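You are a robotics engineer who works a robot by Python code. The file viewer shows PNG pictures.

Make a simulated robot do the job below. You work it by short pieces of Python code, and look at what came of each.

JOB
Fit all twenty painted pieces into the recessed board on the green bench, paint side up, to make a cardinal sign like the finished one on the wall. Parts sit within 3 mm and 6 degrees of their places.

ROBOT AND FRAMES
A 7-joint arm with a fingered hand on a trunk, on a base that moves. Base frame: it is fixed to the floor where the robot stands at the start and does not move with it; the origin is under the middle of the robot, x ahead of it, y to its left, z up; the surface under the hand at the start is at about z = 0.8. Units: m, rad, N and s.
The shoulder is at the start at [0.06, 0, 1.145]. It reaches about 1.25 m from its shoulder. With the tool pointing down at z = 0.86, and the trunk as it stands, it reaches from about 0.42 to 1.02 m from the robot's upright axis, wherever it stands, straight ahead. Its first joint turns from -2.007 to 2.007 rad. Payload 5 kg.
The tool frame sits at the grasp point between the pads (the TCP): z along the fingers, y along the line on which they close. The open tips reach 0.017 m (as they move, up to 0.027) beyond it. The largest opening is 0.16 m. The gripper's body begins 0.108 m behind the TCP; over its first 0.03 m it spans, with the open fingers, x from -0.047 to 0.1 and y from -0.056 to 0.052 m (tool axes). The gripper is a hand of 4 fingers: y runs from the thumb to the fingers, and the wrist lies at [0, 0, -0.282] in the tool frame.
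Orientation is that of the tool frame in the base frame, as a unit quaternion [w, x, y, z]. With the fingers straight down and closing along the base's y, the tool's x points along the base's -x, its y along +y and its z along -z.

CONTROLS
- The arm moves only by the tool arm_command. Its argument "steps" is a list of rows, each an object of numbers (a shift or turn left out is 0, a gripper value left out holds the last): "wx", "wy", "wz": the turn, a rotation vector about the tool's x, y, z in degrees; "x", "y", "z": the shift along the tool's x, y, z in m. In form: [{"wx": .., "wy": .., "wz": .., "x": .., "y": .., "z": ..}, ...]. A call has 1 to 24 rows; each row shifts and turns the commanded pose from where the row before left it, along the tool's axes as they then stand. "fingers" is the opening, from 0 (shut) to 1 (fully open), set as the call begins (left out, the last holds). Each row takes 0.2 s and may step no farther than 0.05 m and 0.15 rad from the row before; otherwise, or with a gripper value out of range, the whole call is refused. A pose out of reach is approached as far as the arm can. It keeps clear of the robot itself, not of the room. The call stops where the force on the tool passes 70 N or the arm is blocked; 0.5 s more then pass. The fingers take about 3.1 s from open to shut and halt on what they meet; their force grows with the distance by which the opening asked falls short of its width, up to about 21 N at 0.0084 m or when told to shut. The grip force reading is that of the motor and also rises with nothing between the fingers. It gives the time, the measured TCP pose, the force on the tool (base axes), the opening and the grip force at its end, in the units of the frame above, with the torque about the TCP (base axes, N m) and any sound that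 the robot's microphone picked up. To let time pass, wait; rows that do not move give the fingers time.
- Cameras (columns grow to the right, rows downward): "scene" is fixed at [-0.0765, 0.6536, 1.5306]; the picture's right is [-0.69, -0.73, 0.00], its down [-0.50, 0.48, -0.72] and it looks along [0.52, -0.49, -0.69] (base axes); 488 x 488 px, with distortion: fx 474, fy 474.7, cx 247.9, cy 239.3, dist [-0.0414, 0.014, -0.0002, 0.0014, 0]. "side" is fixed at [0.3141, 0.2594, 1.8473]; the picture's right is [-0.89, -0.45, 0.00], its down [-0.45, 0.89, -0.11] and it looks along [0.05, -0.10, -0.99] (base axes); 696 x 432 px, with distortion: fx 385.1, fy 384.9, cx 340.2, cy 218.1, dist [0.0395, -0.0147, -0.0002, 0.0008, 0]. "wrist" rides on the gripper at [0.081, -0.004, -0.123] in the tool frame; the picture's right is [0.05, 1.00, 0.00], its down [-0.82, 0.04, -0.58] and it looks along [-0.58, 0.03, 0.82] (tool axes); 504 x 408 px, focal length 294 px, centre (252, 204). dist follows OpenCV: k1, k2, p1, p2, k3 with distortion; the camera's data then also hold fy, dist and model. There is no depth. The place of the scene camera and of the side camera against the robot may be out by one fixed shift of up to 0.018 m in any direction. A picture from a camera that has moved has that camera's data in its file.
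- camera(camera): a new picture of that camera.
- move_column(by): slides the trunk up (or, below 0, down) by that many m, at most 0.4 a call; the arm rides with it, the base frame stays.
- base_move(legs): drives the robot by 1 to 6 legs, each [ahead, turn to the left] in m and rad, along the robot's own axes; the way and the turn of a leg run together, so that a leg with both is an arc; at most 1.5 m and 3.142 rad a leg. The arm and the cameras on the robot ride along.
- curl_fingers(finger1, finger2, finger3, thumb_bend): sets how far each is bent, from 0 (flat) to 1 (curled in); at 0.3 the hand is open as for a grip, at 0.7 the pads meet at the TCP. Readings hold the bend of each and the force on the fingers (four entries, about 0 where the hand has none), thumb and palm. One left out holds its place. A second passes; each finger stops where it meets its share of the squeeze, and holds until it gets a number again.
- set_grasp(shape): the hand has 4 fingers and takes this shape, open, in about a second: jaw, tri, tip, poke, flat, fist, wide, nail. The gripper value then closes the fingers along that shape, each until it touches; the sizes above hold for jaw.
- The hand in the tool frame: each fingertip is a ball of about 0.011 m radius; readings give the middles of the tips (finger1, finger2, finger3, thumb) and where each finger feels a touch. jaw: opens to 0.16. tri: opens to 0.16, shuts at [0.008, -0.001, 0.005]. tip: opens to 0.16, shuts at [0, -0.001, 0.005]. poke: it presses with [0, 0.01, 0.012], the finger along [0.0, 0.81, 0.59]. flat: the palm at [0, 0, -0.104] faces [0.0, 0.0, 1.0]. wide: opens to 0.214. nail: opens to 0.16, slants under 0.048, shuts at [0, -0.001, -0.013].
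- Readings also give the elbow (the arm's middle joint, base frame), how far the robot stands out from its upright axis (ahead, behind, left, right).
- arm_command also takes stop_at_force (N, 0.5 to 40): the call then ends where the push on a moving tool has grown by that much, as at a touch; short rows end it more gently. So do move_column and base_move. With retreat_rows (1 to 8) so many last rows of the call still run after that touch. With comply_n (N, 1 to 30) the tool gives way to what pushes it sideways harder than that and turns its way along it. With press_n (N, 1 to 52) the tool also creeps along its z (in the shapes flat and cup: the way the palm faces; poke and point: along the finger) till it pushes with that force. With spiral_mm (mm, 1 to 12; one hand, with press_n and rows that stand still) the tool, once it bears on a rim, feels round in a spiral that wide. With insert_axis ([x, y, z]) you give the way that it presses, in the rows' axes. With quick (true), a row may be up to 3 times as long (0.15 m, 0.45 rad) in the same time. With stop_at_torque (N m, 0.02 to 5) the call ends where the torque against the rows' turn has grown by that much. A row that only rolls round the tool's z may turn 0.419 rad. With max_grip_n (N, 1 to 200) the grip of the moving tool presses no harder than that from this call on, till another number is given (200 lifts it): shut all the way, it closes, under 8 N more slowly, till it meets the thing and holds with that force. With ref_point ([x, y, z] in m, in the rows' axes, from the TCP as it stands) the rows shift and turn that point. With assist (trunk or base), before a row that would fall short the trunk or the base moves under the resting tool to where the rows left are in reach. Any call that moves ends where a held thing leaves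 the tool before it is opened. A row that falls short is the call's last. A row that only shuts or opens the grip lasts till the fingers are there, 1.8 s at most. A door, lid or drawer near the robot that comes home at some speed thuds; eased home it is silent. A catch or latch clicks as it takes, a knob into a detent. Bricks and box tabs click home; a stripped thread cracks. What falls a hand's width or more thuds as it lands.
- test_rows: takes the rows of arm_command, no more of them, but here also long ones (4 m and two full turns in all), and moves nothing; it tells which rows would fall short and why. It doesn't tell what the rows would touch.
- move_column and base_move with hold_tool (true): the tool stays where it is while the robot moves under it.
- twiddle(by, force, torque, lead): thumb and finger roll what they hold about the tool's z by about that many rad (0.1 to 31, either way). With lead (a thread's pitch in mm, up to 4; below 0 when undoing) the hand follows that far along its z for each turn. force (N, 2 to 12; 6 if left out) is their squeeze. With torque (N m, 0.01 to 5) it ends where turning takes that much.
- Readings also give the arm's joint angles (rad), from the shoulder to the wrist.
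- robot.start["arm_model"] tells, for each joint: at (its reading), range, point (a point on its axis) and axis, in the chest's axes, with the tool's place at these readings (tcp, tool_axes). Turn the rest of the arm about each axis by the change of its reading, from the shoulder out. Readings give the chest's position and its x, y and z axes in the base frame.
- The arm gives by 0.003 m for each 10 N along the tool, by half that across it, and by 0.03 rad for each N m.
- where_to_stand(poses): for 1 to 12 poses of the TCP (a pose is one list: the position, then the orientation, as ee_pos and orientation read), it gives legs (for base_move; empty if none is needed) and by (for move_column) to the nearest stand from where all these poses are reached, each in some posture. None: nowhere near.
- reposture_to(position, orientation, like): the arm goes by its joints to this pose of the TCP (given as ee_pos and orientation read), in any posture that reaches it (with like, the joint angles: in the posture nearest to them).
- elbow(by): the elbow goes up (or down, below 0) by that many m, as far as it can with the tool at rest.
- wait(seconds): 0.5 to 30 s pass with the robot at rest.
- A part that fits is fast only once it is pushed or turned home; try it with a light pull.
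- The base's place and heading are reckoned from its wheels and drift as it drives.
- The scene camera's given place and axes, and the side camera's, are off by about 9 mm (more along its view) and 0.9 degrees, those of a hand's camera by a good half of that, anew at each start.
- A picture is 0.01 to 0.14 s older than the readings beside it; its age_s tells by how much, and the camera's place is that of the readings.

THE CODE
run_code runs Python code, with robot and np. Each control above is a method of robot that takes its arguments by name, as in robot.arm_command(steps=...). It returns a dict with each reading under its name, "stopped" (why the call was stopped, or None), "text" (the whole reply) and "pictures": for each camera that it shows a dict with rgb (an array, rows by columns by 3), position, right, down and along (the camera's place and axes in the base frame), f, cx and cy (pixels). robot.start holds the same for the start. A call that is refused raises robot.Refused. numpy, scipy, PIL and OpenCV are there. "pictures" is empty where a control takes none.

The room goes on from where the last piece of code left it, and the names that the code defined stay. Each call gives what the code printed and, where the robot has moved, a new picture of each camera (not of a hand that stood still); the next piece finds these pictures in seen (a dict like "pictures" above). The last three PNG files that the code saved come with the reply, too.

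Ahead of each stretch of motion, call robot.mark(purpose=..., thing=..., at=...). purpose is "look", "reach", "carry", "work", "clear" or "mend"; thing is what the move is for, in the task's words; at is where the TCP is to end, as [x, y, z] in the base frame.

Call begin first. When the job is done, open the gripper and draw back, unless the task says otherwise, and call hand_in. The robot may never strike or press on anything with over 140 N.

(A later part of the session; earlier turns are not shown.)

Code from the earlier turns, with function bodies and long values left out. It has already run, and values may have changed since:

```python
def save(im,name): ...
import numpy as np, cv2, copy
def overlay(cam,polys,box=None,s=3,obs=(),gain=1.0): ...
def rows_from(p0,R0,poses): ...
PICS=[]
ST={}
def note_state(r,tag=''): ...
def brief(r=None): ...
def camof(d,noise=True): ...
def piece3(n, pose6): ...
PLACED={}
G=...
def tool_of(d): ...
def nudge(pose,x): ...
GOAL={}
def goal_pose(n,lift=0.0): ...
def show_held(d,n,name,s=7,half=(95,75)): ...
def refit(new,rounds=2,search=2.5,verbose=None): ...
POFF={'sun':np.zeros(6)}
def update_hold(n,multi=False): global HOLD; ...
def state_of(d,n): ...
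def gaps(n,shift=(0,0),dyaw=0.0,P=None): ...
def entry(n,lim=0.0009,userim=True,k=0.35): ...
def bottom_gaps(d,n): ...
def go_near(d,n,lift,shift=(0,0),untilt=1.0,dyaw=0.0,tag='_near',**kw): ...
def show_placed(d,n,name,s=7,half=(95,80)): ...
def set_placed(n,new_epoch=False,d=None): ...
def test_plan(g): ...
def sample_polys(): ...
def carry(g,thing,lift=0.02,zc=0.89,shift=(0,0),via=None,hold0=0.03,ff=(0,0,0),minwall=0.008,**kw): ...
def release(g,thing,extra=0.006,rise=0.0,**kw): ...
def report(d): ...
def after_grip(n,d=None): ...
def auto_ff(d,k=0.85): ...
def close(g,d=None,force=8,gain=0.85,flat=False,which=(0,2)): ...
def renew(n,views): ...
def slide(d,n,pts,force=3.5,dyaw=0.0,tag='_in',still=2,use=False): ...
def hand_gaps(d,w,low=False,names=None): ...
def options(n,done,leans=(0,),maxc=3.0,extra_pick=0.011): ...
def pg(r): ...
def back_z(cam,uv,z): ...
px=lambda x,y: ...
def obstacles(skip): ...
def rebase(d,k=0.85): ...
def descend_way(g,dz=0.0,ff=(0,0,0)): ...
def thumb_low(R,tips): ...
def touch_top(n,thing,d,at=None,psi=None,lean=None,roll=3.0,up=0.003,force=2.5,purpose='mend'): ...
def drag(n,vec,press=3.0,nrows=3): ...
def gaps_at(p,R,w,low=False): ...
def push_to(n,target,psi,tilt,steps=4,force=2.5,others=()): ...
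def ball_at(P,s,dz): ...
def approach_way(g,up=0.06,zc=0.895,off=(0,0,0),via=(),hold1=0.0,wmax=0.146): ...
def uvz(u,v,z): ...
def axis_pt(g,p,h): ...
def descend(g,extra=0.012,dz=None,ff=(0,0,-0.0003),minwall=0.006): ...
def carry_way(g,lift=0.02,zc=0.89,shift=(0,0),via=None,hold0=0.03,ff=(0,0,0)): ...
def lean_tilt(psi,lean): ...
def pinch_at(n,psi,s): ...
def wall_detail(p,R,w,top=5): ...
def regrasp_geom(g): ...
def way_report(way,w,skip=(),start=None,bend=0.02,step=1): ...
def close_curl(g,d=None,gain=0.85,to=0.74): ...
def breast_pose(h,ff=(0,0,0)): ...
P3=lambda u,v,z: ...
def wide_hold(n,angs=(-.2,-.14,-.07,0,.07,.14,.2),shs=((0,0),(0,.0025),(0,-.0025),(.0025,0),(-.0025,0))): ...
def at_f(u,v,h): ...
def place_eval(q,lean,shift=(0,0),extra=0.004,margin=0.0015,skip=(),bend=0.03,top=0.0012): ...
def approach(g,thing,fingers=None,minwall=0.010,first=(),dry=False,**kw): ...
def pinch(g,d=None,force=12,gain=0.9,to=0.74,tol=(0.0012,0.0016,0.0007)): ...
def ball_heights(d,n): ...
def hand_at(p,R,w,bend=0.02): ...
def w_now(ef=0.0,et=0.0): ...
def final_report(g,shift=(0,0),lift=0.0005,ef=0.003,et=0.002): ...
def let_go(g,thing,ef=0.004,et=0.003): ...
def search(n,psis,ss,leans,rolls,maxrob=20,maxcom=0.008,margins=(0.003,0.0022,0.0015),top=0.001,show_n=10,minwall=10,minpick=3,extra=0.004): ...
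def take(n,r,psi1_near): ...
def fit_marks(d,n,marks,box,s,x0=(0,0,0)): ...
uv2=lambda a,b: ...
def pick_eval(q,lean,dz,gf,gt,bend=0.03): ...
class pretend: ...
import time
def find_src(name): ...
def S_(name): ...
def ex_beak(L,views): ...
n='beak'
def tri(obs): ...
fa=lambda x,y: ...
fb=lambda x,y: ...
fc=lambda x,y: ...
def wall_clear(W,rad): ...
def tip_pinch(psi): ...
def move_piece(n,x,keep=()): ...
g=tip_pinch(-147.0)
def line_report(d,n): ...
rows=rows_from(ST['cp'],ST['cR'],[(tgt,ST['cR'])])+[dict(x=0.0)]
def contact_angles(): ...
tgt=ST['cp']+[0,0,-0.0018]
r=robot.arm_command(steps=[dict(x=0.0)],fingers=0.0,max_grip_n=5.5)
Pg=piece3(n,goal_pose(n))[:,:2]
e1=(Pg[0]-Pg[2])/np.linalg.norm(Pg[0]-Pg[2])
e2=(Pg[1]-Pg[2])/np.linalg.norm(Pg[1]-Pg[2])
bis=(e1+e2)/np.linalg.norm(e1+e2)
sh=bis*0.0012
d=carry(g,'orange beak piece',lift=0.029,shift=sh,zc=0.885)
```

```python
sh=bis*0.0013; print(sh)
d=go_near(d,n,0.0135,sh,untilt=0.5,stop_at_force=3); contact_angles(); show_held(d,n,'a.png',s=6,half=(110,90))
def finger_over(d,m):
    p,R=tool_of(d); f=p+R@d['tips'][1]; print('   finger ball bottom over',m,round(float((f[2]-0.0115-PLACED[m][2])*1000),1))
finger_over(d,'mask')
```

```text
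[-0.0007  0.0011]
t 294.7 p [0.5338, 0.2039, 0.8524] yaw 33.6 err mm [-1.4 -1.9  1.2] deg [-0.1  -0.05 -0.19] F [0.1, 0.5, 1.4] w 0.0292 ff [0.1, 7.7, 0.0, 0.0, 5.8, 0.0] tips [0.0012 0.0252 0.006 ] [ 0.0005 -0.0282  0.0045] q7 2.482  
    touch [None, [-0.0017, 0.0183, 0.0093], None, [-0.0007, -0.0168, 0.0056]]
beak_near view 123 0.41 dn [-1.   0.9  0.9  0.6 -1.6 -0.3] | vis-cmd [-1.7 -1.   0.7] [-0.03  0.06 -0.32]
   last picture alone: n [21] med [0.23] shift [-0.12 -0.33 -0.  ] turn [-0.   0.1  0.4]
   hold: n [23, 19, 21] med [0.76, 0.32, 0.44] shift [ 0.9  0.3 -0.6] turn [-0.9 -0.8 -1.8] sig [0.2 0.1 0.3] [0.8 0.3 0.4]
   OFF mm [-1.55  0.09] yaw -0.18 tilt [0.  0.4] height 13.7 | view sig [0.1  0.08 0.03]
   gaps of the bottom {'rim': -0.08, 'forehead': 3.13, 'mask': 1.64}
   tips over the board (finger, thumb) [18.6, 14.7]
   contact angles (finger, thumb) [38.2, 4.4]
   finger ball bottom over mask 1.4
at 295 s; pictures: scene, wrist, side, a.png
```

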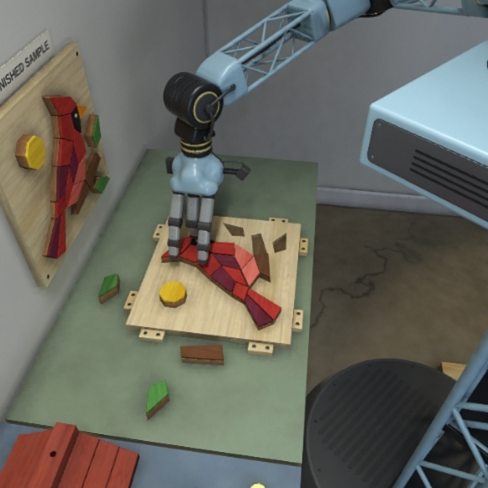

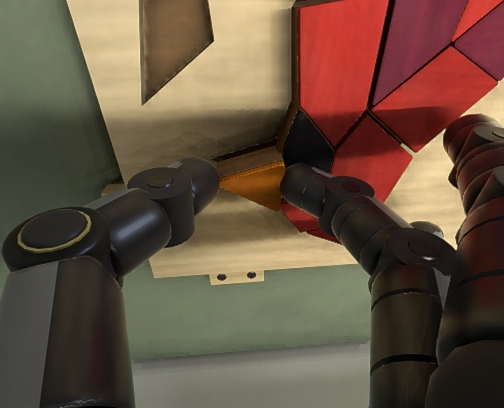

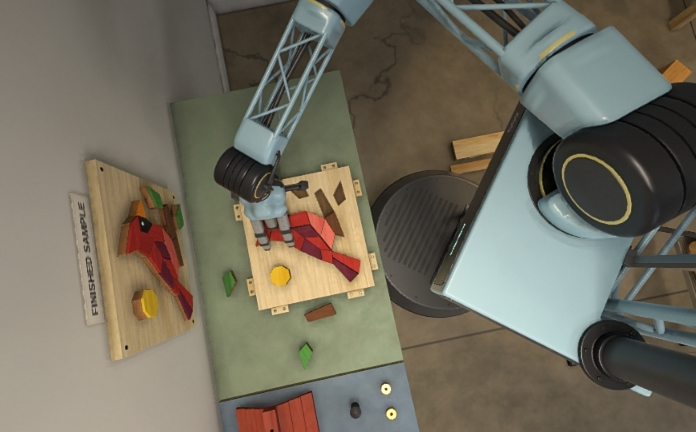

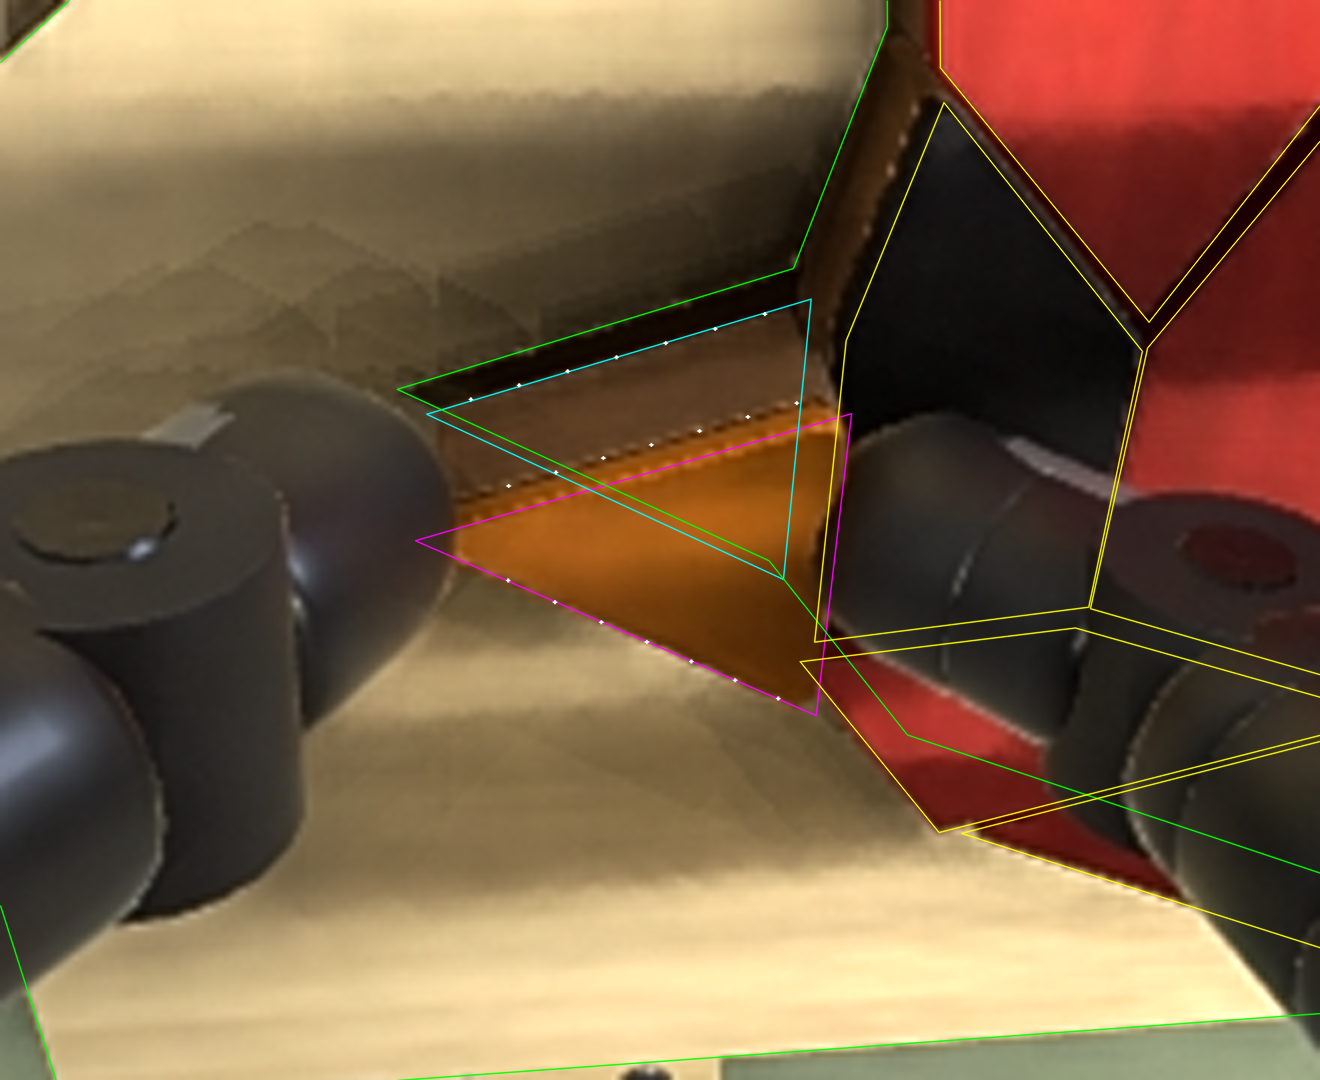

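```python
S_('show_held'); S_('corrected')
def crop_at(v,X,half,s,gain=1.5):
    cam=camof(v); uv=cam.proj(np.array([X]))[0]; box=(int(uv[0]-half[0]),int(uv[1]-half[1]),int(uv[0]+half[0]),int(uv[1]+half[1])); return overlay(cam,[],box,s,(),gain),box
v1=[v for v in PICS if v['tag']=='mask_free2'][-1]; v2=[v for v in PICS if v['tag']=='beak_hover'][-1]; v3=[v for v in PICS if v['tag']=='mask_near'][-1]
im1,b1=crop_at(v1,PLACED['mask'][:3],(40,40),8); im2,b2=crop_at(v2,PLACED['mask'][:3],(40,40),8); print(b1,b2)
save(np.hstack([im1,im2]),'a.png')
```

```text
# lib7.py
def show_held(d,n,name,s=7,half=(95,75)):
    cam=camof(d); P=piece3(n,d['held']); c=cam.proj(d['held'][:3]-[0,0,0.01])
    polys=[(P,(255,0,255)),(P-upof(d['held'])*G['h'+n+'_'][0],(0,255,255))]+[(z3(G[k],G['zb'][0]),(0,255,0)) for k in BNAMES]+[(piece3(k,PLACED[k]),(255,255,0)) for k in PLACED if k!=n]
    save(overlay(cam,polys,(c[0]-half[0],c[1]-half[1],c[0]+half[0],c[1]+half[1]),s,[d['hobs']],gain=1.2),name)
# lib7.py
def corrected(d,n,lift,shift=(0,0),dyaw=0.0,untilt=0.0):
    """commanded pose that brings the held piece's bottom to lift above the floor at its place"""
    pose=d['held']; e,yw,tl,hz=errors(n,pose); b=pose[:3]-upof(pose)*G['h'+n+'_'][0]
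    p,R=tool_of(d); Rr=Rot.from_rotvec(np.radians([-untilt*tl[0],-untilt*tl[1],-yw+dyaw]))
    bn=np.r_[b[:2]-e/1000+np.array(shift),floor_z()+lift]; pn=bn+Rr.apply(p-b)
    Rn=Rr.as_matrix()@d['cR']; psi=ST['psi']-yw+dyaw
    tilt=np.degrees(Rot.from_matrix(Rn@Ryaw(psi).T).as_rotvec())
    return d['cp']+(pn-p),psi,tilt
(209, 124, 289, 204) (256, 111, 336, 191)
at 295 s; pictures: a.png
```

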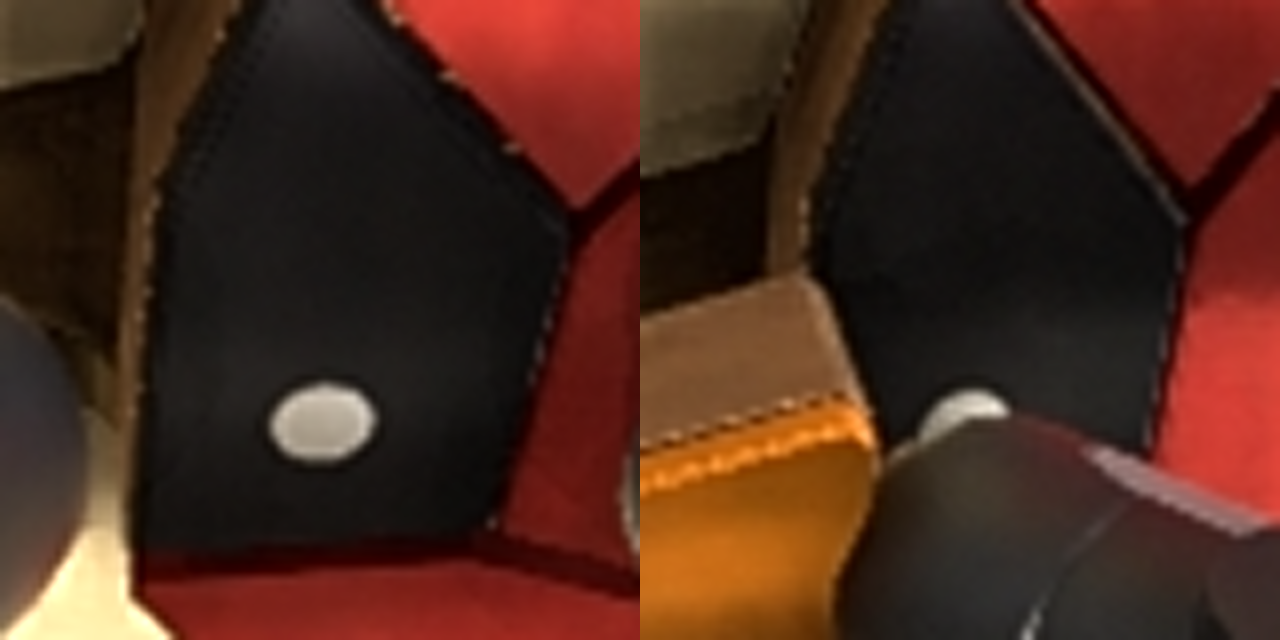

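```python
t=bis*1.8
d=slide(d,n,[(t[0],t[1],14.9),(t[0],t[1],14.6)],force=3.5,still=1); contact_angles(); show_held(d,n,'a.png',s=6,half=(110,90)); print(t)
```

```text
t 295.8 p [0.5353, 0.2063, 0.8517] yaw 33.6 err mm [-0.5 -0.9 -0.5] deg [-0.14  0.06 -0.36] F [0.4, 0.2, -0.8] w 0.0292 ff [0.0, 5.7, 0.0, 0.0, 5.6, 0.0] tips [0.0012 0.0252 0.006 ] [ 0.0005 -0.0282  0.0045] q7 2.482  
    touch [None, [0.0004, 0.0169, 0.0064], None, [0.0001, -0.0169, 0.0056]]
   mean force None
beak_in view 118 0.4 dn [ 0.7  0.9 -0.5 -0.4 -1.7  1.4] | vis-cmd [-1.4 -1.4  0.2] [-0.11  0.05 -0.5 ]
   last picture alone: n [20] med [0.18] shift [-0.08 -0.2  -0.  ] turn [-0.   0.1  0.2]
   OFF mm [-0.53  1.14] yaw -0.17 tilt [-0.1  0.4] height 14.1 | view sig [0.1  0.08 0.03]
   gaps of the bottom {'rim': 1.15, 'forehead': 1.67, 'mask': 1.35}
   tips over the board (finger, thumb) [19.0, 15.1]
   contact angles (finger, thumb) [6.5, 4.9]
[-0.9058  1.5555]
at 296 s; pictures: scene, wrist, side, a.png
```

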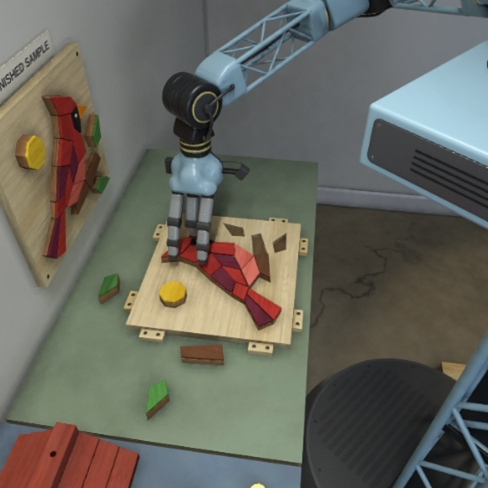

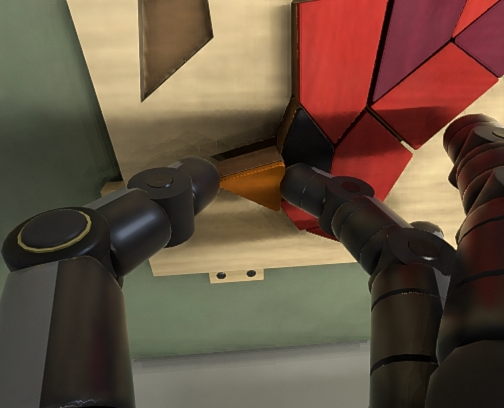

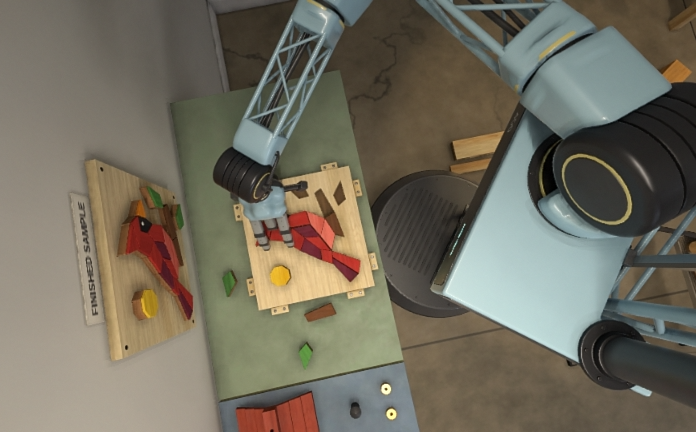

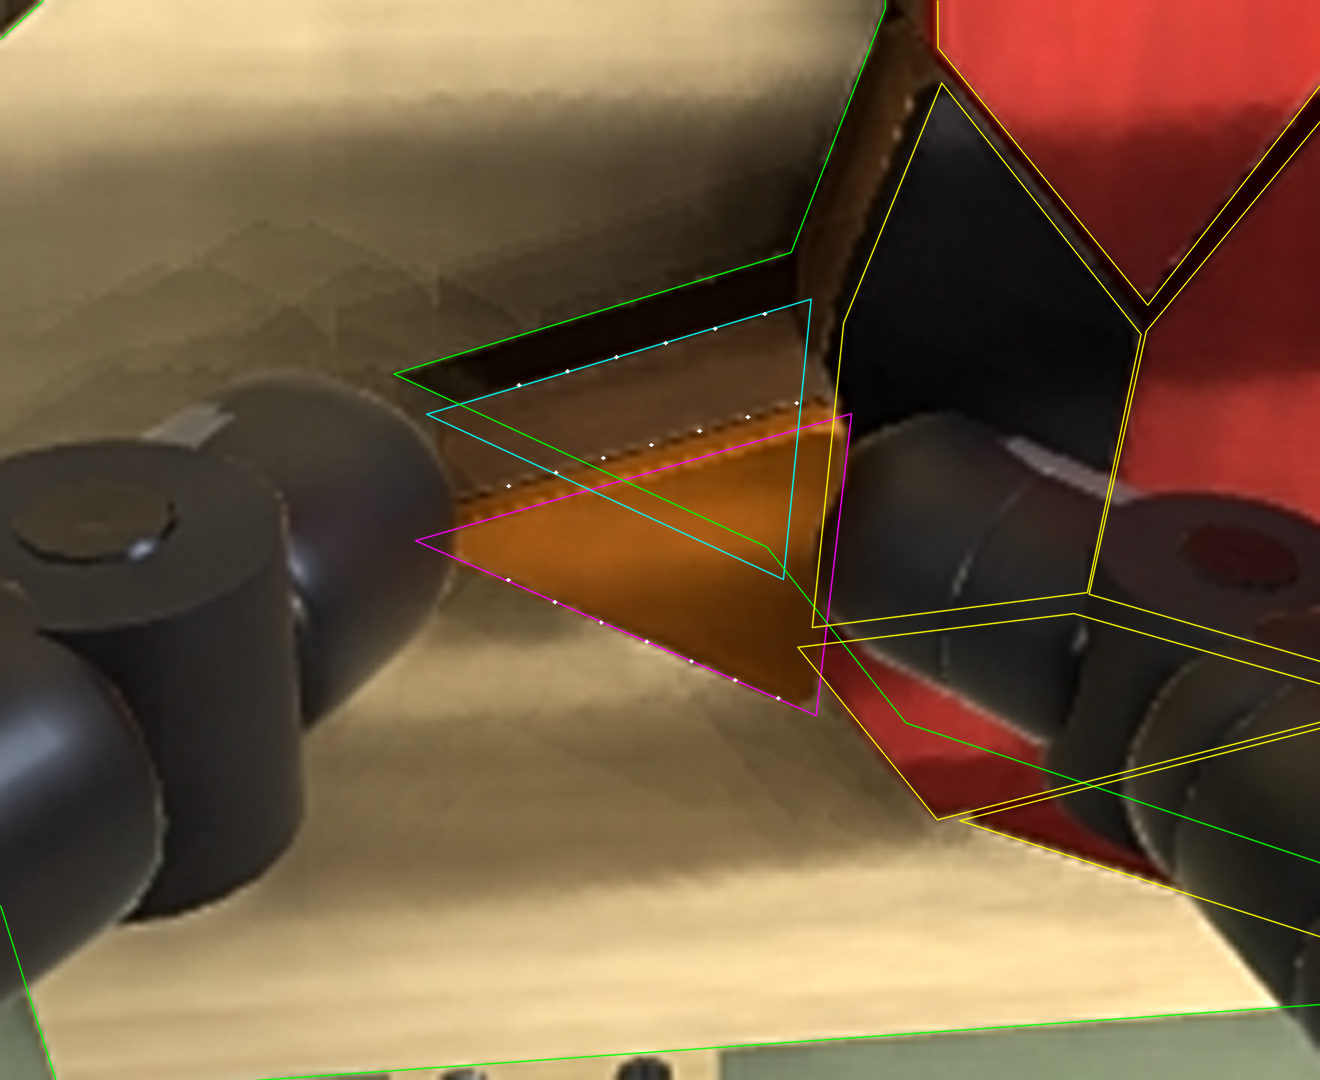

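```python
d=release(g,'orange beak piece',extra=0.004); show_placed(d,n,'a.png',s=6,half=(110,90))
```

```text
open to 0.0394
t 297.2 p [0.5353, 0.2064, 0.8517] yaw 33.6 err mm [-0.5 -0.8 -0.5] deg [-0.14  0.06 -0.36] F [-0.1, -0.3, -0.2] w 0.0381 ff [0.1, 0.1, 0.0, 0.1, 0.0, 0.0] tips [0.0004 0.0297 0.0072] [-0.0001 -0.0318  0.0046] q7 2.482  
   bend [0.16, 0.6, 0.16, 0.6]
beak_free view 134 0.39 dn [ 0.6  0.9 -0.5 -0.4 -1.6  1.6] | vis-cmd [-1.4 -1.3  0.2] [-0.1   0.06 -0.5 ]
   free fit: n 18 med 0.43 off [-0.11  1.99] yaw -0.24 tilt [ 0.5 -1.4] height 2.4 sig [0.2 0.2 0.5] [0.8 1.7 0.4]
   flat fit: n 11 med 0.60 off [0.57 2.25] yaw -0.57 sig [0.06 0.15]
   gaps {'rim': -0.19, 'forehead': 0.04, 'mask': 0.94}
at 297 s; pictures: scene, wrist, side, a.png
```

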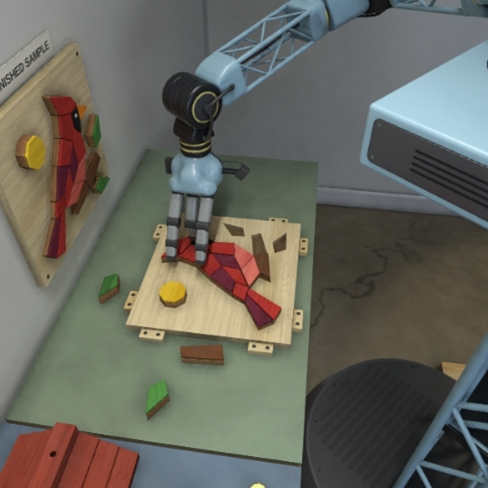

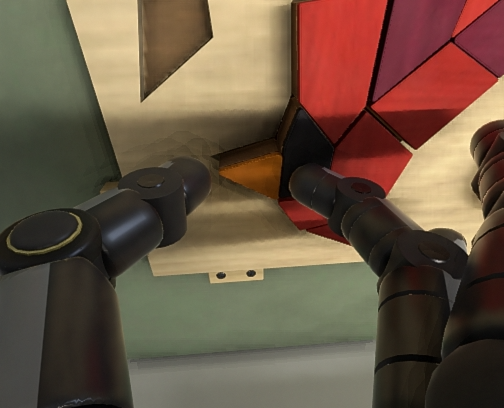

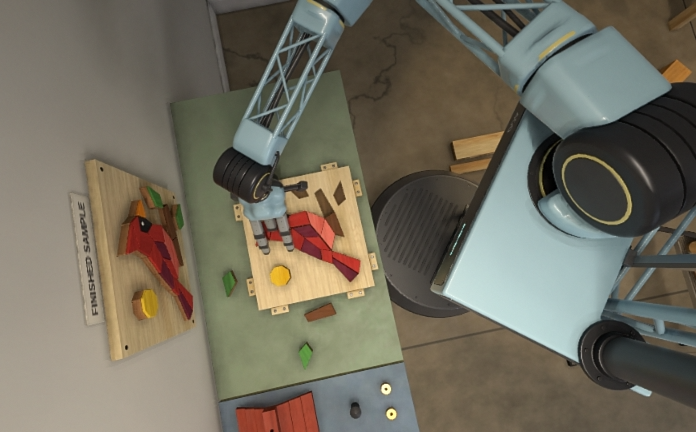

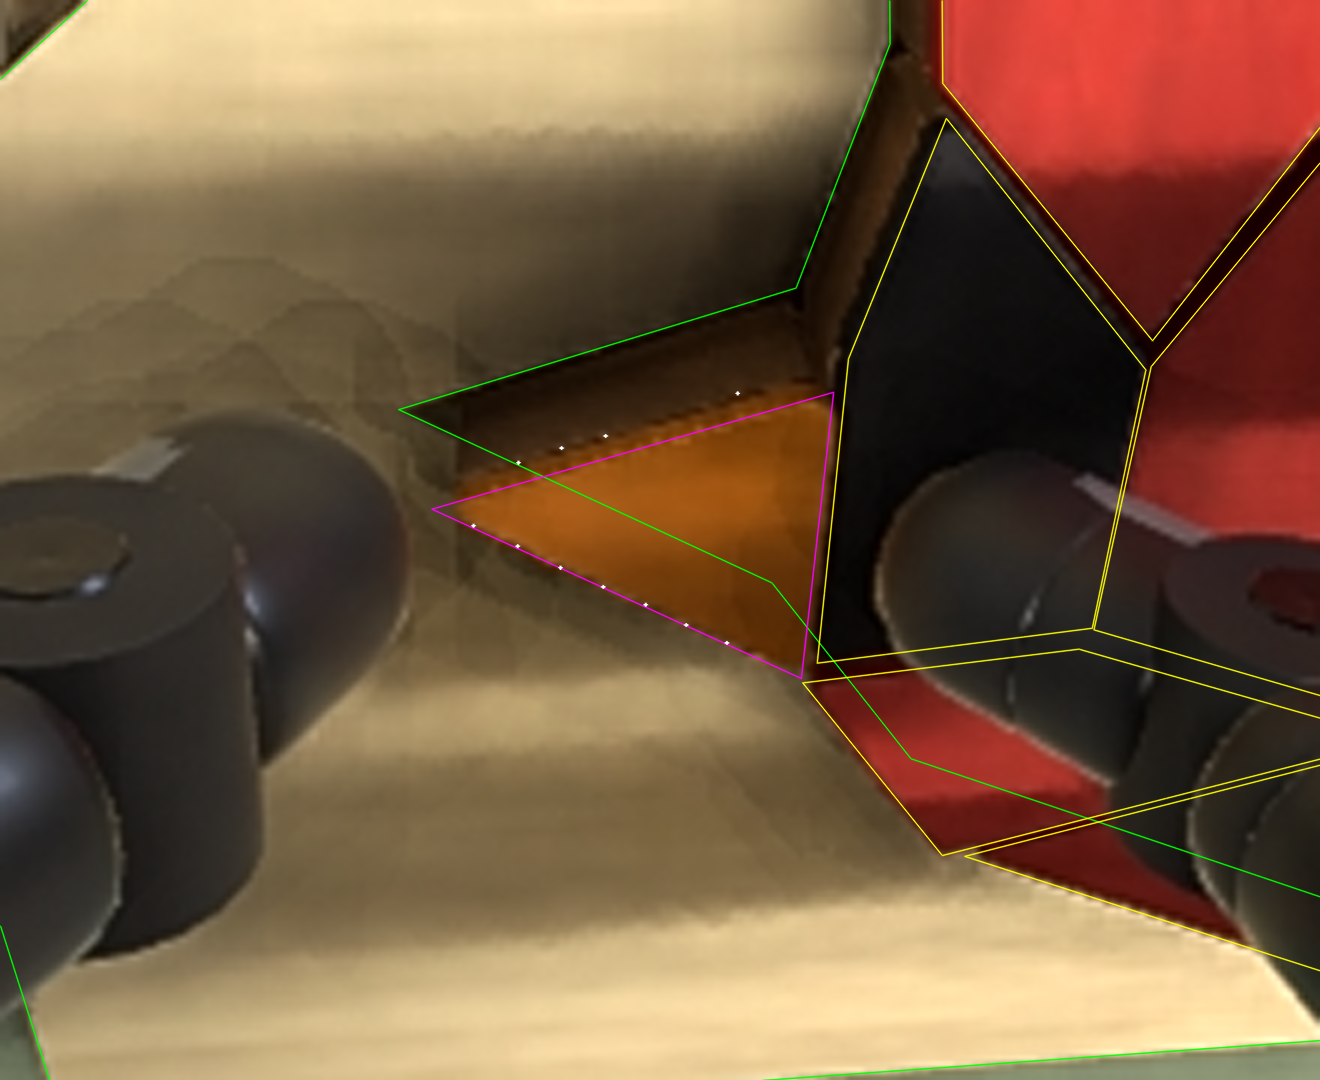

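```python
im,box=crop_at(d,PLACED[n][:3],(55,45),12,2.0); save(im,'a.png'); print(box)
S_('multi_check'); S_('check_placed'); S_('set_placed'); S_('ex_placed')
```

```text
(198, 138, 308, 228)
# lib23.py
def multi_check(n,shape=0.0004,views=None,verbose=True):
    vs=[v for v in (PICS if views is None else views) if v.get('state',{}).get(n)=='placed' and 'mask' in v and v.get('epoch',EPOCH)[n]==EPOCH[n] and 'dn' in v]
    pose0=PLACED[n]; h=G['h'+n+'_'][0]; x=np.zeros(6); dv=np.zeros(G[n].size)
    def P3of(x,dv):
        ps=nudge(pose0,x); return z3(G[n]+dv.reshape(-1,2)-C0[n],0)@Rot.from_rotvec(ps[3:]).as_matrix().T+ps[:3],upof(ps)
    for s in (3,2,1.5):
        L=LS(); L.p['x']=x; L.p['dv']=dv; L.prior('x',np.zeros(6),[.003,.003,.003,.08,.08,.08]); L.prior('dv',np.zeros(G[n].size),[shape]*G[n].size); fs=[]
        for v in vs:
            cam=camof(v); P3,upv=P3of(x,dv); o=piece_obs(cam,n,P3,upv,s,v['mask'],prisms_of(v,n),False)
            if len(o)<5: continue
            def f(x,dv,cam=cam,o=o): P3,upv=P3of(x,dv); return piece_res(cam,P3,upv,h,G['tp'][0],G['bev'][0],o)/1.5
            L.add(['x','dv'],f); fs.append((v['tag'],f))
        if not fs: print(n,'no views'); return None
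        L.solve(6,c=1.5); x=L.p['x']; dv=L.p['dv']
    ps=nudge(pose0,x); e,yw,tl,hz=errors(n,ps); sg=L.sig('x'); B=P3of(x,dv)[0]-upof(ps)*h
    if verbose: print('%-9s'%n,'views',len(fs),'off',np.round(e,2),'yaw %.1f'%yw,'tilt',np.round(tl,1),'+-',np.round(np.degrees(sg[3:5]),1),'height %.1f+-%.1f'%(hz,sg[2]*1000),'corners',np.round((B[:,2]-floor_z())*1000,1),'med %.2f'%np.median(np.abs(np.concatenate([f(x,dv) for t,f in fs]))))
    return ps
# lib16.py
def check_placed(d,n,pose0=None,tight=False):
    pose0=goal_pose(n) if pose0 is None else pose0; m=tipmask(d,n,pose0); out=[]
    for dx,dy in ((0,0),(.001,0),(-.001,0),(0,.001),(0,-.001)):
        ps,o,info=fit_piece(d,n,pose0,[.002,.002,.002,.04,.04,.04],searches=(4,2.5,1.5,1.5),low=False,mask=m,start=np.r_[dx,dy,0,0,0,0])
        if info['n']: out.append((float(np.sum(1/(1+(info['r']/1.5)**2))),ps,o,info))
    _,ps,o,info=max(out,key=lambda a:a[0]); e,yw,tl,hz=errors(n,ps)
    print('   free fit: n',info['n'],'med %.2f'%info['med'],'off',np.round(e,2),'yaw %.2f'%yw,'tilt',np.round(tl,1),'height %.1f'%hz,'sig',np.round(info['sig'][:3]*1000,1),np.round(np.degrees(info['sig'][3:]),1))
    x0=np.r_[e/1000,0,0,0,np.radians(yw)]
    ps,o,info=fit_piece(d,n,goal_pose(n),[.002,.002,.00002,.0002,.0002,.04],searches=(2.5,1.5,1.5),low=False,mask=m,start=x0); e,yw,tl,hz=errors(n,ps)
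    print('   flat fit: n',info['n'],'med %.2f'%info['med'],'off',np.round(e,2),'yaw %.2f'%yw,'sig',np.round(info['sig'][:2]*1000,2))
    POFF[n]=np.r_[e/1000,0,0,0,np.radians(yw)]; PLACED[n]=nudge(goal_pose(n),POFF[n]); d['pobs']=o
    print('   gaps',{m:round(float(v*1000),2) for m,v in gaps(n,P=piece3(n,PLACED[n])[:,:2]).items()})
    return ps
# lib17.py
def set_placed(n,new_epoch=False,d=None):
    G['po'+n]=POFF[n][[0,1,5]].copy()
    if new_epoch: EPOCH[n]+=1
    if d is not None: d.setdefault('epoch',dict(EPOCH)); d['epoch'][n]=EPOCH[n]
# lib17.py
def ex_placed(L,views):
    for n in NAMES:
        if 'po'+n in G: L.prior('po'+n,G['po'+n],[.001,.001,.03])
at 297 s; pictures: a.png
```

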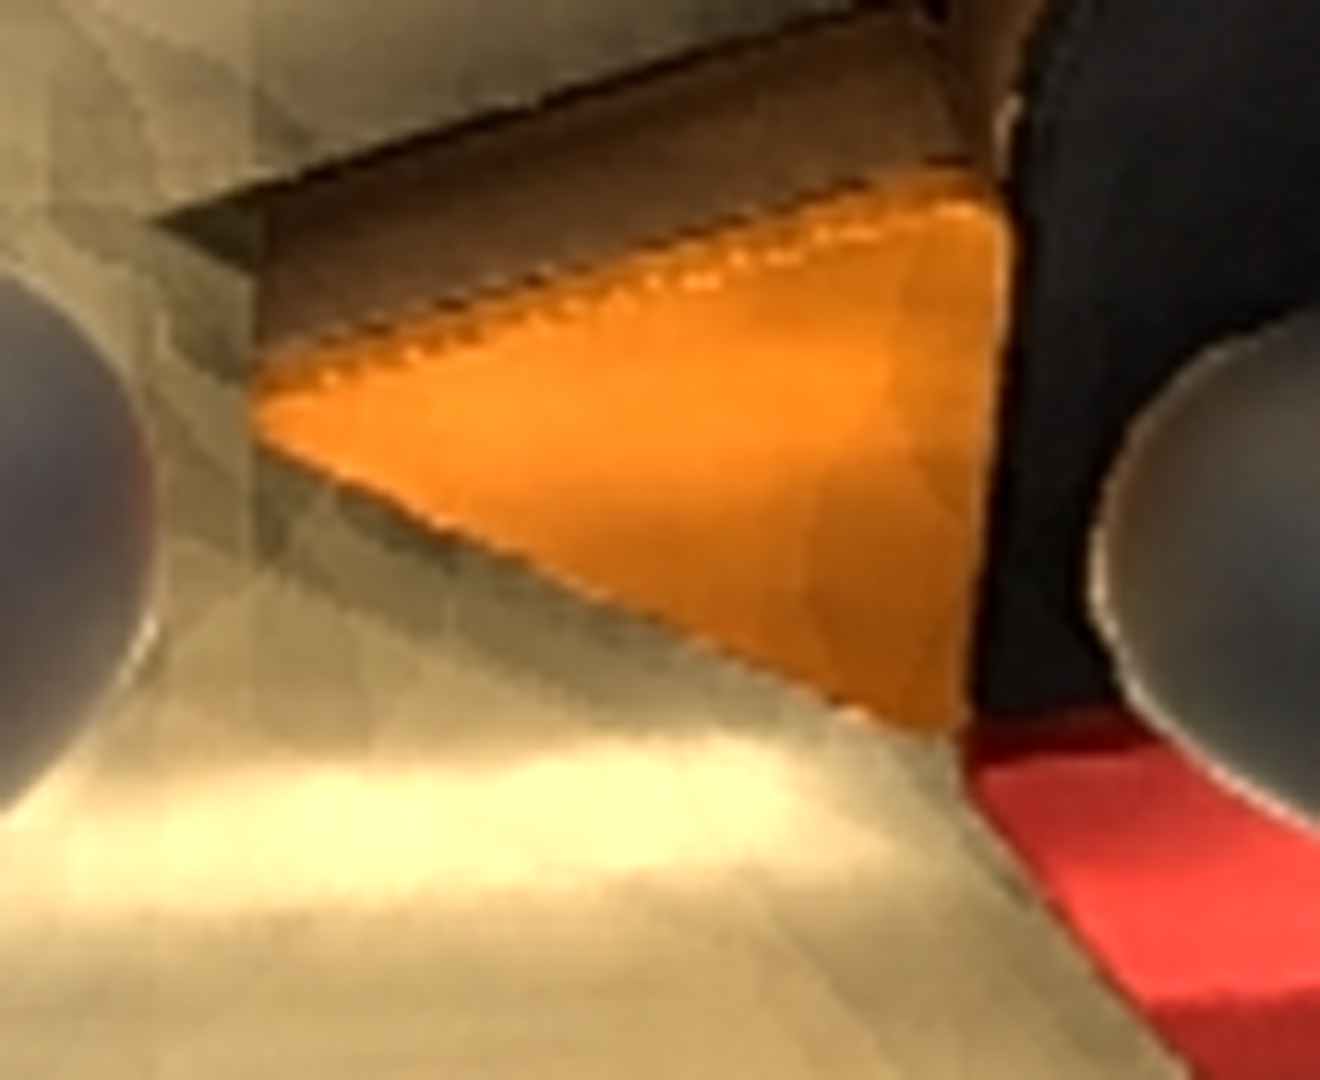

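```python
PLACED[n]=nudge(goal_pose(n),np.r_[0.0,0.0018,0,0,0,-0.005]); POFF[n]=np.r_[0.0,0.0018,0,0,0,-0.005]; set_placed(n,d=d)
n='leafL'; print(G[n],G['h'+n+'_'],np.degrees(GOAL[n][2]))
t0=time.time()
tab=[]
for psi in range(-180,0,3):
    for s in np.arange(-0.010,0.0101,0.001):
        q=pinch_at(n,float(psi),float(s))
        if q['rob']<=19 and q['com']<0.008: tab.append((psi,round(s*1000),round(q['al']),round(q['rob']),round(q['com']*1000,1),round(q['w']*1000,1),round(q['v1']*1000,1),round(q['v2']*1000,1)))
for r_ in tab: print(r_)
print(time.time()-t0)
```

```text
[[0.2839 0.4884]
 [0.3076 0.4763]
 [0.3149 0.5032]
 [0.2807 0.535 ]] [0.0246] -110.55064639860015
(-156, -1, 6, 17, 0.4, 64.5, 0.0, 0.0)
(-156, 0, 5, 16, 0.4, 64.5, 0.0, 0.0)
(-99, -9, 15, 15, 7.2, 28.9, 11.7, 9.4)
(-99, -8, 15, 15, 6.2, 29.2, 10.7, 10.4)
(-99, -7, 15, 15, 5.2, 29.5, 9.7, 11.4)
(-99, -6, 15, 15, 4.2, 29.9, 8.7, 12.5)
(-99, -5, 15, 15, 3.2, 30.2, 7.7, 13.5)
(-99, -4, 15, 15, 2.2, 30.5, 6.7, 14.5)
(-99, -3, 15, 15, 1.2, 30.9, 5.6, 15.5)
(-99, -2, 15, 15, 0.2, 31.2, 4.6, 16.6)
(-99, -1, 15, 15, 0.8, 31.5, 3.6, 17.6)
(-99, 0, 15, 15, 1.8, 31.9, 2.6, 18.6)
(-99, 1, 15, 16, 2.8, 32.2, 1.6, 19.6)
(-99, 2, 15, 17, 3.8, 32.5, 0.6, 20.7)
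(-96, -9, 10, 10, 7.3, 28.8, 10.2, 8.2)
(-96, -8, 10, 10, 6.3, 29.1, 9.2, 9.2)
(-96, -7, 10, 10, 5.3, 29.5, 8.2, 10.2)
(-96, -6, 10, 10, 4.3, 29.8, 7.2, 11.2)
(-96, -5, 10, 10, 3.3, 30.1, 6.2, 12.2)
(-96, -4, 10, 10, 2.3, 30.5, 5.2, 13.3)
(-96, -3, 10, 10, 1.3, 30.8, 4.2, 14.3)
(-96, -2, 10, 10, 0.3, 31.1, 3.1, 15.3)
(-96, -1, 10, 10, 0.7, 31.5, 2.1, 16.3)
(-96, 0, 10, 12, 1.7, 31.8, 1.1, 17.3)
(-96, 1, 10, 13, 2.7, 32.1, 0.1, 18.3)
(-96, 2, 12, 15, 3.4, 32.4, 0.0, 19.4)
(-93, -9, 14, 14, 7.3, 28.9, 8.8, 7.0)
(-93, -8, 14, 14, 6.3, 29.2, 7.8, 8.0)
(-93, -7, 14, 14, 5.3, 29.6, 6.7, 9.0)
(-93, -6, 14, 14, 4.3, 29.9, 5.7, 10.0)
(-93, -5, 14, 14, 3.3, 30.2, 4.7, 11.0)
(-93, -4, 14, 14, 2.3, 30.6, 3.7, 12.0)
(-93, -3, 14, 14, 1.3, 30.9, 2.6, 13.0)
(-93, -2, 14, 14, 0.3, 31.2, 1.6, 14.0)
(-93, -1, 14, 14, 0.6, 31.6, 0.6, 15.0)
(-93, 0, 11, 14, 1.5, 31.9, 0.0, 16.1)
(-93, 1, 8, 14, 2.1, 32.1, 0.0, 17.1)
(-93, 2, 10, 18, 2.6, 32.3, 0.0, 18.1)
(-90, -7, 19, 19, 5.4, 29.8, 5.2, 7.8)
(-90, -6, 19, 19, 4.4, 30.1, 4.2, 8.8)
(-90, -5, 19, 19, 3.4, 30.5, 3.2, 9.8)
(-90, -4, 19, 19, 2.4, 30.8, 2.1, 10.8)
(-90, -3, 19, 19, 1.5, 31.2, 1.1, 11.8)
(-90, -2, 19, 19, 0.5, 31.5, 0.1, 12.8)
(-90, -1, 12, 19, 0.2, 31.8, 0.0, 13.8)
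(-90, 0, 5, 19, 0.7, 32.0, 0.0, 14.8)
(-90, 1, 6, 17, 1.3, 32.1, 0.0, 15.8)
(-87, 0, 2, 16, 0.0, 32.0, 0.0, 13.6)
(-84, -1, 2, 15, 1.3, 32.0, 0.0, 11.3)
(-81, -2, 7, 15, 2.6, 32.1, 0.0, 9.1)
(-78, -3, 10, 16, 3.9, 32.4, 0.0, 6.8)
(-75, -4, 14, 18, 5.2, 32.8, 0.0, 4.5)
(-66, -8, 8, 19, 7.4, 34.3, 0.0, 0.0)
(-66, -7, 6, 17, 7.4, 34.3, 0.0, 0.0)
(-63, -8, 7, 18, 7.4, 34.3, 0.0, 0.0)
(-63, -7, 6, 17, 7.4, 34.4, 0.0, 0.0)
(-54, -4, 14, 18, 5.2, 32.8, 4.5, 0.0)
(-51, -3, 10, 15, 3.9, 32.4, 6.8, 0.0)
(-48, -2, 6, 15, 2.7, 32.1, 9.1, 0.0)
(-45, -1, 2, 16, 1.4, 32.0, 11.3, 0.0)
(-42, 0, 3, 17, 0.0, 32.0, 13.6, 0.0)
(-39, -9, 15, 15, 7.6, 29.6, 5.8, 7.6)
(-39, -8, 15, 15, 6.7, 29.9, 6.8, 6.6)
(-39, -7, 15, 15, 5.7, 30.2, 7.8, 5.6)
(-39, -6, 15, 15, 4.7, 30.5, 8.8, 4.6)
(-39, -5, 15, 15, 3.7, 30.7, 9.8, 3.6)
(-39, -4, 15, 15, 2.7, 31.0, 10.8, 2.5)
(-39, -3, 15, 15, 1.7, 31.3, 11.8, 1.5)
(-39, -2, 15, 15, 0.7, 31.6, 12.8, 0.5)
(-39, -1, 11, 15, 0.1, 31.8, 13.8, 0.0)
(-39, 0, 4, 15, 0.7, 32.0, 14.8, 0.0)
(-39, 1, 6, 18, 1.3, 32.1, 15.8, 0.0)
(-36, -9, 10, 10, 7.6, 29.5, 7.0, 9.1)
(-36, -8, 10, 10, 6.6, 29.7, 8.0, 8.1)
(-36, -7, 10, 10, 5.6, 30.0, 9.1, 7.1)
(-36, -6, 10, 10, 4.6, 30.3, 10.1, 6.1)
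(-36, -5, 10, 10, 3.6, 30.6, 11.1, 5.0)
(-36, -4, 10, 10, 2.6, 30.9, 12.1, 4.0)
(-36, -3, 10, 10, 1.6, 31.1, 13.1, 3.0)
(-36, -2, 10, 10, 0.6, 31.4, 14.1, 2.0)
(-36, -1, 10, 10, 0.4, 31.7, 15.1, 1.0)
(-36, 0, 10, 10, 1.4, 32.0, 16.1, 0.0)
(-36, 1, 8, 12, 2.0, 32.2, 17.1, 0.0)
(-33, -9, 11, 11, 7.5, 29.5, 8.2, 10.6)
(-33, -8, 11, 11, 6.5, 29.7, 9.3, 9.6)
(-33, -7, 11, 11, 5.5, 30.0, 10.3, 8.5)
(-33, -6, 11, 11, 4.5, 30.3, 11.3, 7.5)
(-33, -5, 11, 11, 3.5, 30.6, 12.3, 6.5)
(-33, -4, 11, 11, 2.5, 30.8, 13.3, 5.5)
(-33, -3, 11, 11, 1.5, 31.1, 14.3, 4.5)
(-33, -2, 11, 11, 0.5, 31.4, 15.4, 3.5)
(-33, -1, 11, 11, 0.5, 31.7, 16.4, 2.5)
(-33, 0, 11, 12, 1.5, 32.0, 17.4, 1.5)
(-33, 1, 11, 14, 2.5, 32.2, 18.4, 0.5)
(-33, 2, 12, 15, 3.3, 32.5, 19.4, 0.0)
(-30, -9, 16, 16, 7.4, 29.6, 9.4, 12.0)
(-30, -8, 16, 16, 6.4, 29.9, 10.5, 11.0)
(-30, -7, 16, 16, 5.4, 30.1, 11.5, 10.0)
(-30, -6, 16, 16, 4.4, 30.4, 12.5, 9.0)
(-30, -5, 16, 16, 3.4, 30.7, 13.6, 8.0)
(-30, -4, 16, 16, 2.4, 31.0, 14.6, 7.0)
(-30, -3, 16, 16, 1.4, 31.3, 15.6, 6.0)
(-30, -2, 16, 16, 0.4, 31.5, 16.6, 5.0)
(-30, -1, 16, 16, 0.6, 31.8, 17.7, 4.0)
(-30, 0, 16, 16, 1.5, 32.1, 18.7, 3.0)
(-30, 1, 16, 16, 2.5, 32.4, 19.7, 2.0)
(-30, 2, 16, 18, 3.5, 32.7, 20.7, 1.0)
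9.743800163269043
at 297 s; pictures: none, as the robot has not moved
```

```python
for psi,s in ((-96,-0.003),(-276,0.003),(-35,-0.003),(-215,0.003)):
    q=pinch_at(n,psi,s); print('psi',psi,'al %.0f com %.1f v %.1f %.1f'%(q['al'],q['com']*1000,q['v1']*1000,q['v2']*1000))
    for lean in (-10,0,7,14):
        for roll in (0,-3):
            e_=place_eval(q,(roll,lean),top=0.002,margin=0.003); print('   ',roll,lean,{k:e_[k] for k in ('zs','why','balls','wall','pick')},round(e_['psi1']),pick_eval(q,(roll,lean),e_['dz'],0.006,0.006))
```

```text
psi -96 al 10 com 1.3 v 4.2 14.3
    0 -10 {'zs': 0, 'why': {}, 'balls': array([20.4, 22.6]), 'wall': 23.0, 'pick': 24.5} -207 {'f': (56.4, 'branchR'), 't': (85.1, 'branchR'), 'i': (23.6, 'cleat'), 'wall': 23.0}
    -3 -10 {'zs': 0, 'why': {}, 'balls': array([22.6, 22.1]), 'wall': 23.7, 'pick': 31.8} -207 {'f': (56.6, 'branchR'), 't': (84.9, 'branchR'), 'i': (30.9, 'cleat'), 'wall': 23.7}
    0 0 {'zs': 0, 'why': {}, 'balls': array([20.3, 22.6]), 'wall': 47.2, 'pick': 19.3} -207 {'f': (56.4, 'branchR'), 't': (84.9, 'branchR'), 'i': (18.5, 'cleat'), 'wall': 47.2}
    -3 0 {'zs': 0, 'why': {}, 'balls': array([22.6, 22.2]), 'wall': 47.9, 'pick': 26.6} -207 {'f': (56.6, 'branchR'), 't': (84.9, 'branchR'), 'i': (25.9, 'cleat'), 'wall': 47.9}
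    0 7 {'zs': 0, 'why': {}, 'balls': array([20.4, 22.6]), 'wall': 58.2, 'pick': 15.5} -207 {'f': (55.9, 'branchR'), 't': (84.8, 'branchR'), 'i': (14.7, 'cleat'), 'wall': 58.2}
    -3 7 {'zs': 0, 'why': {}, 'balls': array([22.6, 22.2]), 'wall': 57.5, 'pick': 22.4} -207 {'f': (56.1, 'branchR'), 't': (84.9, 'branchR'), 'i': (22.1, 'cleat'), 'wall': 57.5}
    0 14 {'zs': 0, 'why': {}, 'balls': array([20.4, 22.6]), 'wall': 59.7, 'pick': 11.5} -207 {'f': (55.0, 'branchR'), 't': (84.8, 'branchR'), 'i': (10.7, 'cleat'), 'wall': 59.7}
    -3 14 {'zs': 0, 'why': {}, 'balls': array([22.6, 22.1]), 'wall': 59.1, 'pick': 18.1} -207 {'f': (55.3, 'branchR'), 't': (84.9, 'branchR'), 'i': (18.0, 'cleat'), 'wall': 59.1}
psi -276 al 10 com 1.3 v 14.3 4.2
    0 -10 {'zs': 3.5, 'why': {'i:forehead': 3.5, 'i:cheek': 0.5}, 'balls': array([20.4, 22.6]), 'wall': 38.3, 'pick': 54.1} -387 {'f': (84.1, 'branchR'), 't': (54.1, 'branchR'), 'i': (117.7, 'branchR'), 'wall': 39.3}
    -3 -10 {'zs': 0, 'why': {}, 'balls': array([22.6, 22.1]), 'wall': 39.7, 'pick': 54.1} -387 {'f': (84.0, 'branchR'), 't': (54.1, 'branchR'), 'i': (117.9, 'branchR'), 'wall': 40.7}
    0 0 {'zs': 0, 'why': {}, 'balls': array([20.3, 22.6]), 'wall': 36.9, 'pick': 55.5} -387 {'f': (83.9, 'branchR'), 't': (55.5, 'branchR'), 'i': (124.0, 'branchR'), 'wall': 38.0}
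    -3 0 {'zs': 0, 'why': {}, 'balls': array([22.6, 22.2]), 'wall': 38.0, 'pick': 55.4} -387 {'f': (84.0, 'branchR'), 't': (55.4, 'branchR'), 'i': (124.6, 'branchR'), 'wall': 39.1}
    0 7 {'zs': 0, 'why': {}, 'balls': array([20.4, 22.6]), 'wall': 36.2, 'pick': 55.7} -387 {'f': (83.8, 'branchR'), 't': (55.7, 'branchR'), 'i': (128.5, 'branchR'), 'wall': 37.3}
    -3 7 {'zs': 0, 'why': {}, 'balls': array([22.6, 22.2]), 'wall': 37.1, 'pick': 55.6} -387 {'f': (83.9, 'branchR'), 't': (55.6, 'branchR'), 'i': (129.3, 'branchR'), 'wall': 38.2}
    0 14 {'zs': 0, 'why': {}, 'balls': array([20.4, 22.6]), 'wall': 35.7, 'pick': 55.8} -387 {'f': (83.7, 'branchR'), 't': (55.8, 'branchR'), 'i': (133.1, 'branchR'), 'wall': 36.9}
    -3 14 {'zs': 0, 'why': {}, 'balls': array([22.6, 22.1]), 'wall': 36.4, 'pick': 55.6} -387 {'f': (83.9, 'branchR'), 't': (55.6, 'branchR'), 'i': (134.1, 'branchR'), 'wall': 37.6}
psi -35 al 8 com 1.6 v 13.5 3.5
    0 -10 {'zs': 0, 'why': {}, 'balls': array([20.4, 22.6]), 'wall': 15.2, 'pick': 52.6} -146 {'f': (85.5, 'branchR'), 't': (52.6, 'branchR'), 'i': (120.6, 'cleat'), 'wall': 15.6}
    -3 -10 {'zs': 0, 'why': {}, 'balls': array([22.6, 22.1]), 'wall': 14.9, 'pick': 52.3} -146 {'f': (85.6, 'branchR'), 't': (52.3, 'branchR'), 'i': (122.4, 'cleat'), 'wall': 15.4}
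    0 0 {'zs': 0, 'why': {}, 'balls': array([20.3, 22.6]), 'wall': 18.0, 'pick': 51.1} -146 {'f': (85.6, 'branchR'), 't': (51.1, 'branchR'), 'i': (113.6, 'cleat'), 'wall': 18.3}
    -3 0 {'zs': 0, 'why': {}, 'balls': array([22.6, 22.2]), 'wall': 18.3, 'pick': 50.6} -146 {'f': (85.7, 'branchR'), 't': (50.6, 'branchR'), 'i': (115.2, 'cleat'), 'wall': 18.6}
    0 7 {'zs': 0, 'why': {}, 'balls': array([20.4, 22.6]), 'wall': 20.5, 'pick': 49.1} -146 {'f': (85.7, 'branchR'), 't': (49.1, 'branchR'), 'i': (108.4, 'cleat'), 'wall': 20.7}
    -3 7 {'zs': 0, 'why': {}, 'balls': array([22.6, 22.1]), 'wall': 21.2, 'pick': 48.5} -146 {'f': (85.7, 'branchR'), 't': (48.5, 'branchR'), 'i': (109.6, 'cleat'), 'wall': 21.5}
    0 14 {'zs': 0, 'why': {}, 'balls': array([20.4, 22.6]), 'wall': 23.4, 'pick': 46.8} -146 {'f': (85.8, 'branchR'), 't': (46.8, 'branchR'), 'i': (103.4, 'cleat'), 'wall': 23.5}
    -3 14 {'zs': 0, 'why': {}, 'balls': array([22.6, 22.1]), 'wall': 24.5, 'pick': 45.9} -146 {'f': (85.8, 'branchR'), 't': (45.9, 'branchR'), 'i': (104.3, 'cleat'), 'wall': 24.7}
psi -215 al 8 com 1.6 v 3.5 13.5
    0 -10 {'zs': 1.5, 'why': {'f:breast': 1.0, 'i:wingD': 1.5}, 'balls': array([20.4, 22.6]), 'wall': 67.1, 'pick': 13.1} -326 {'f': (48.6, 'branchR'), 't': (86.7, 'branchR'), 'i': (12.2, 'branchR'), 'wall': 67.1}
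    -3 -10 {'zs': 0, 'why': {}, 'balls': array([22.6, 22.1]), 'wall': 65.5, 'pick': 17.7} -326 {'f': (49.6, 'branchR'), 't': (86.7, 'branchR'), 'i': (16.8, 'branchR'), 'wall': 65.5}
    0 0 {'zs': 0.5, 'why': {'f:breast': 0.5}, 'balls': array([20.3, 22.6]), 'wall': 57.8, 'pick': 18.6} -326 {'f': (50.9, 'branchR'), 't': (86.8, 'branchR'), 'i': (17.7, 'branchR'), 'wall': 57.8}
    -3 0 {'zs': 0, 'why': {}, 'balls': array([22.6, 22.2]), 'wall': 56.4, 'pick': 23.9} -326 {'f': (52.1, 'branchR'), 't': (86.8, 'branchR'), 'i': (23.0, 'branchR'), 'wall': 56.4}
    0 7 {'zs': 0.5, 'why': {'f:breast': 0.5}, 'balls': array([20.4, 22.6]), 'wall': 51.6, 'pick': 22.7} -326 {'f': (52.5, 'branchR'), 't': (86.9, 'branchR'), 'i': (21.7, 'branchR'), 'wall': 51.6}
    -3 7 {'zs': 0, 'why': {}, 'balls': array([22.6, 22.1]), 'wall': 50.2, 'pick': 28.3} -326 {'f': (53.4, 'branchR'), 't': (86.8, 'branchR'), 'i': (27.3, 'branchR'), 'wall': 50.2}
    0 14 {'zs': 3.5, 'why': {'f:breast': 0.5, 'i:back': 3.5}, 'balls': array([20.4, 22.6]), 'wall': 45.6, 'pick': 26.9} -326 {'f': (53.4, 'branchR'), 't': (86.9, 'branchR'), 'i': (25.9, 'branchR'), 'wall': 45.6}
    -3 14 {'zs': 0, 'why': {}, 'balls': array([22.6, 22.1]), 'wall': 44.3, 'pick': 32.6} -326 {'f': (54.0, 'branchR'), 't': (86.8, 'branchR'), 'i': (31.6, 'branchR'), 'wall': 44.3}
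at 297 s; pictures: none, as the robot has not moved
```

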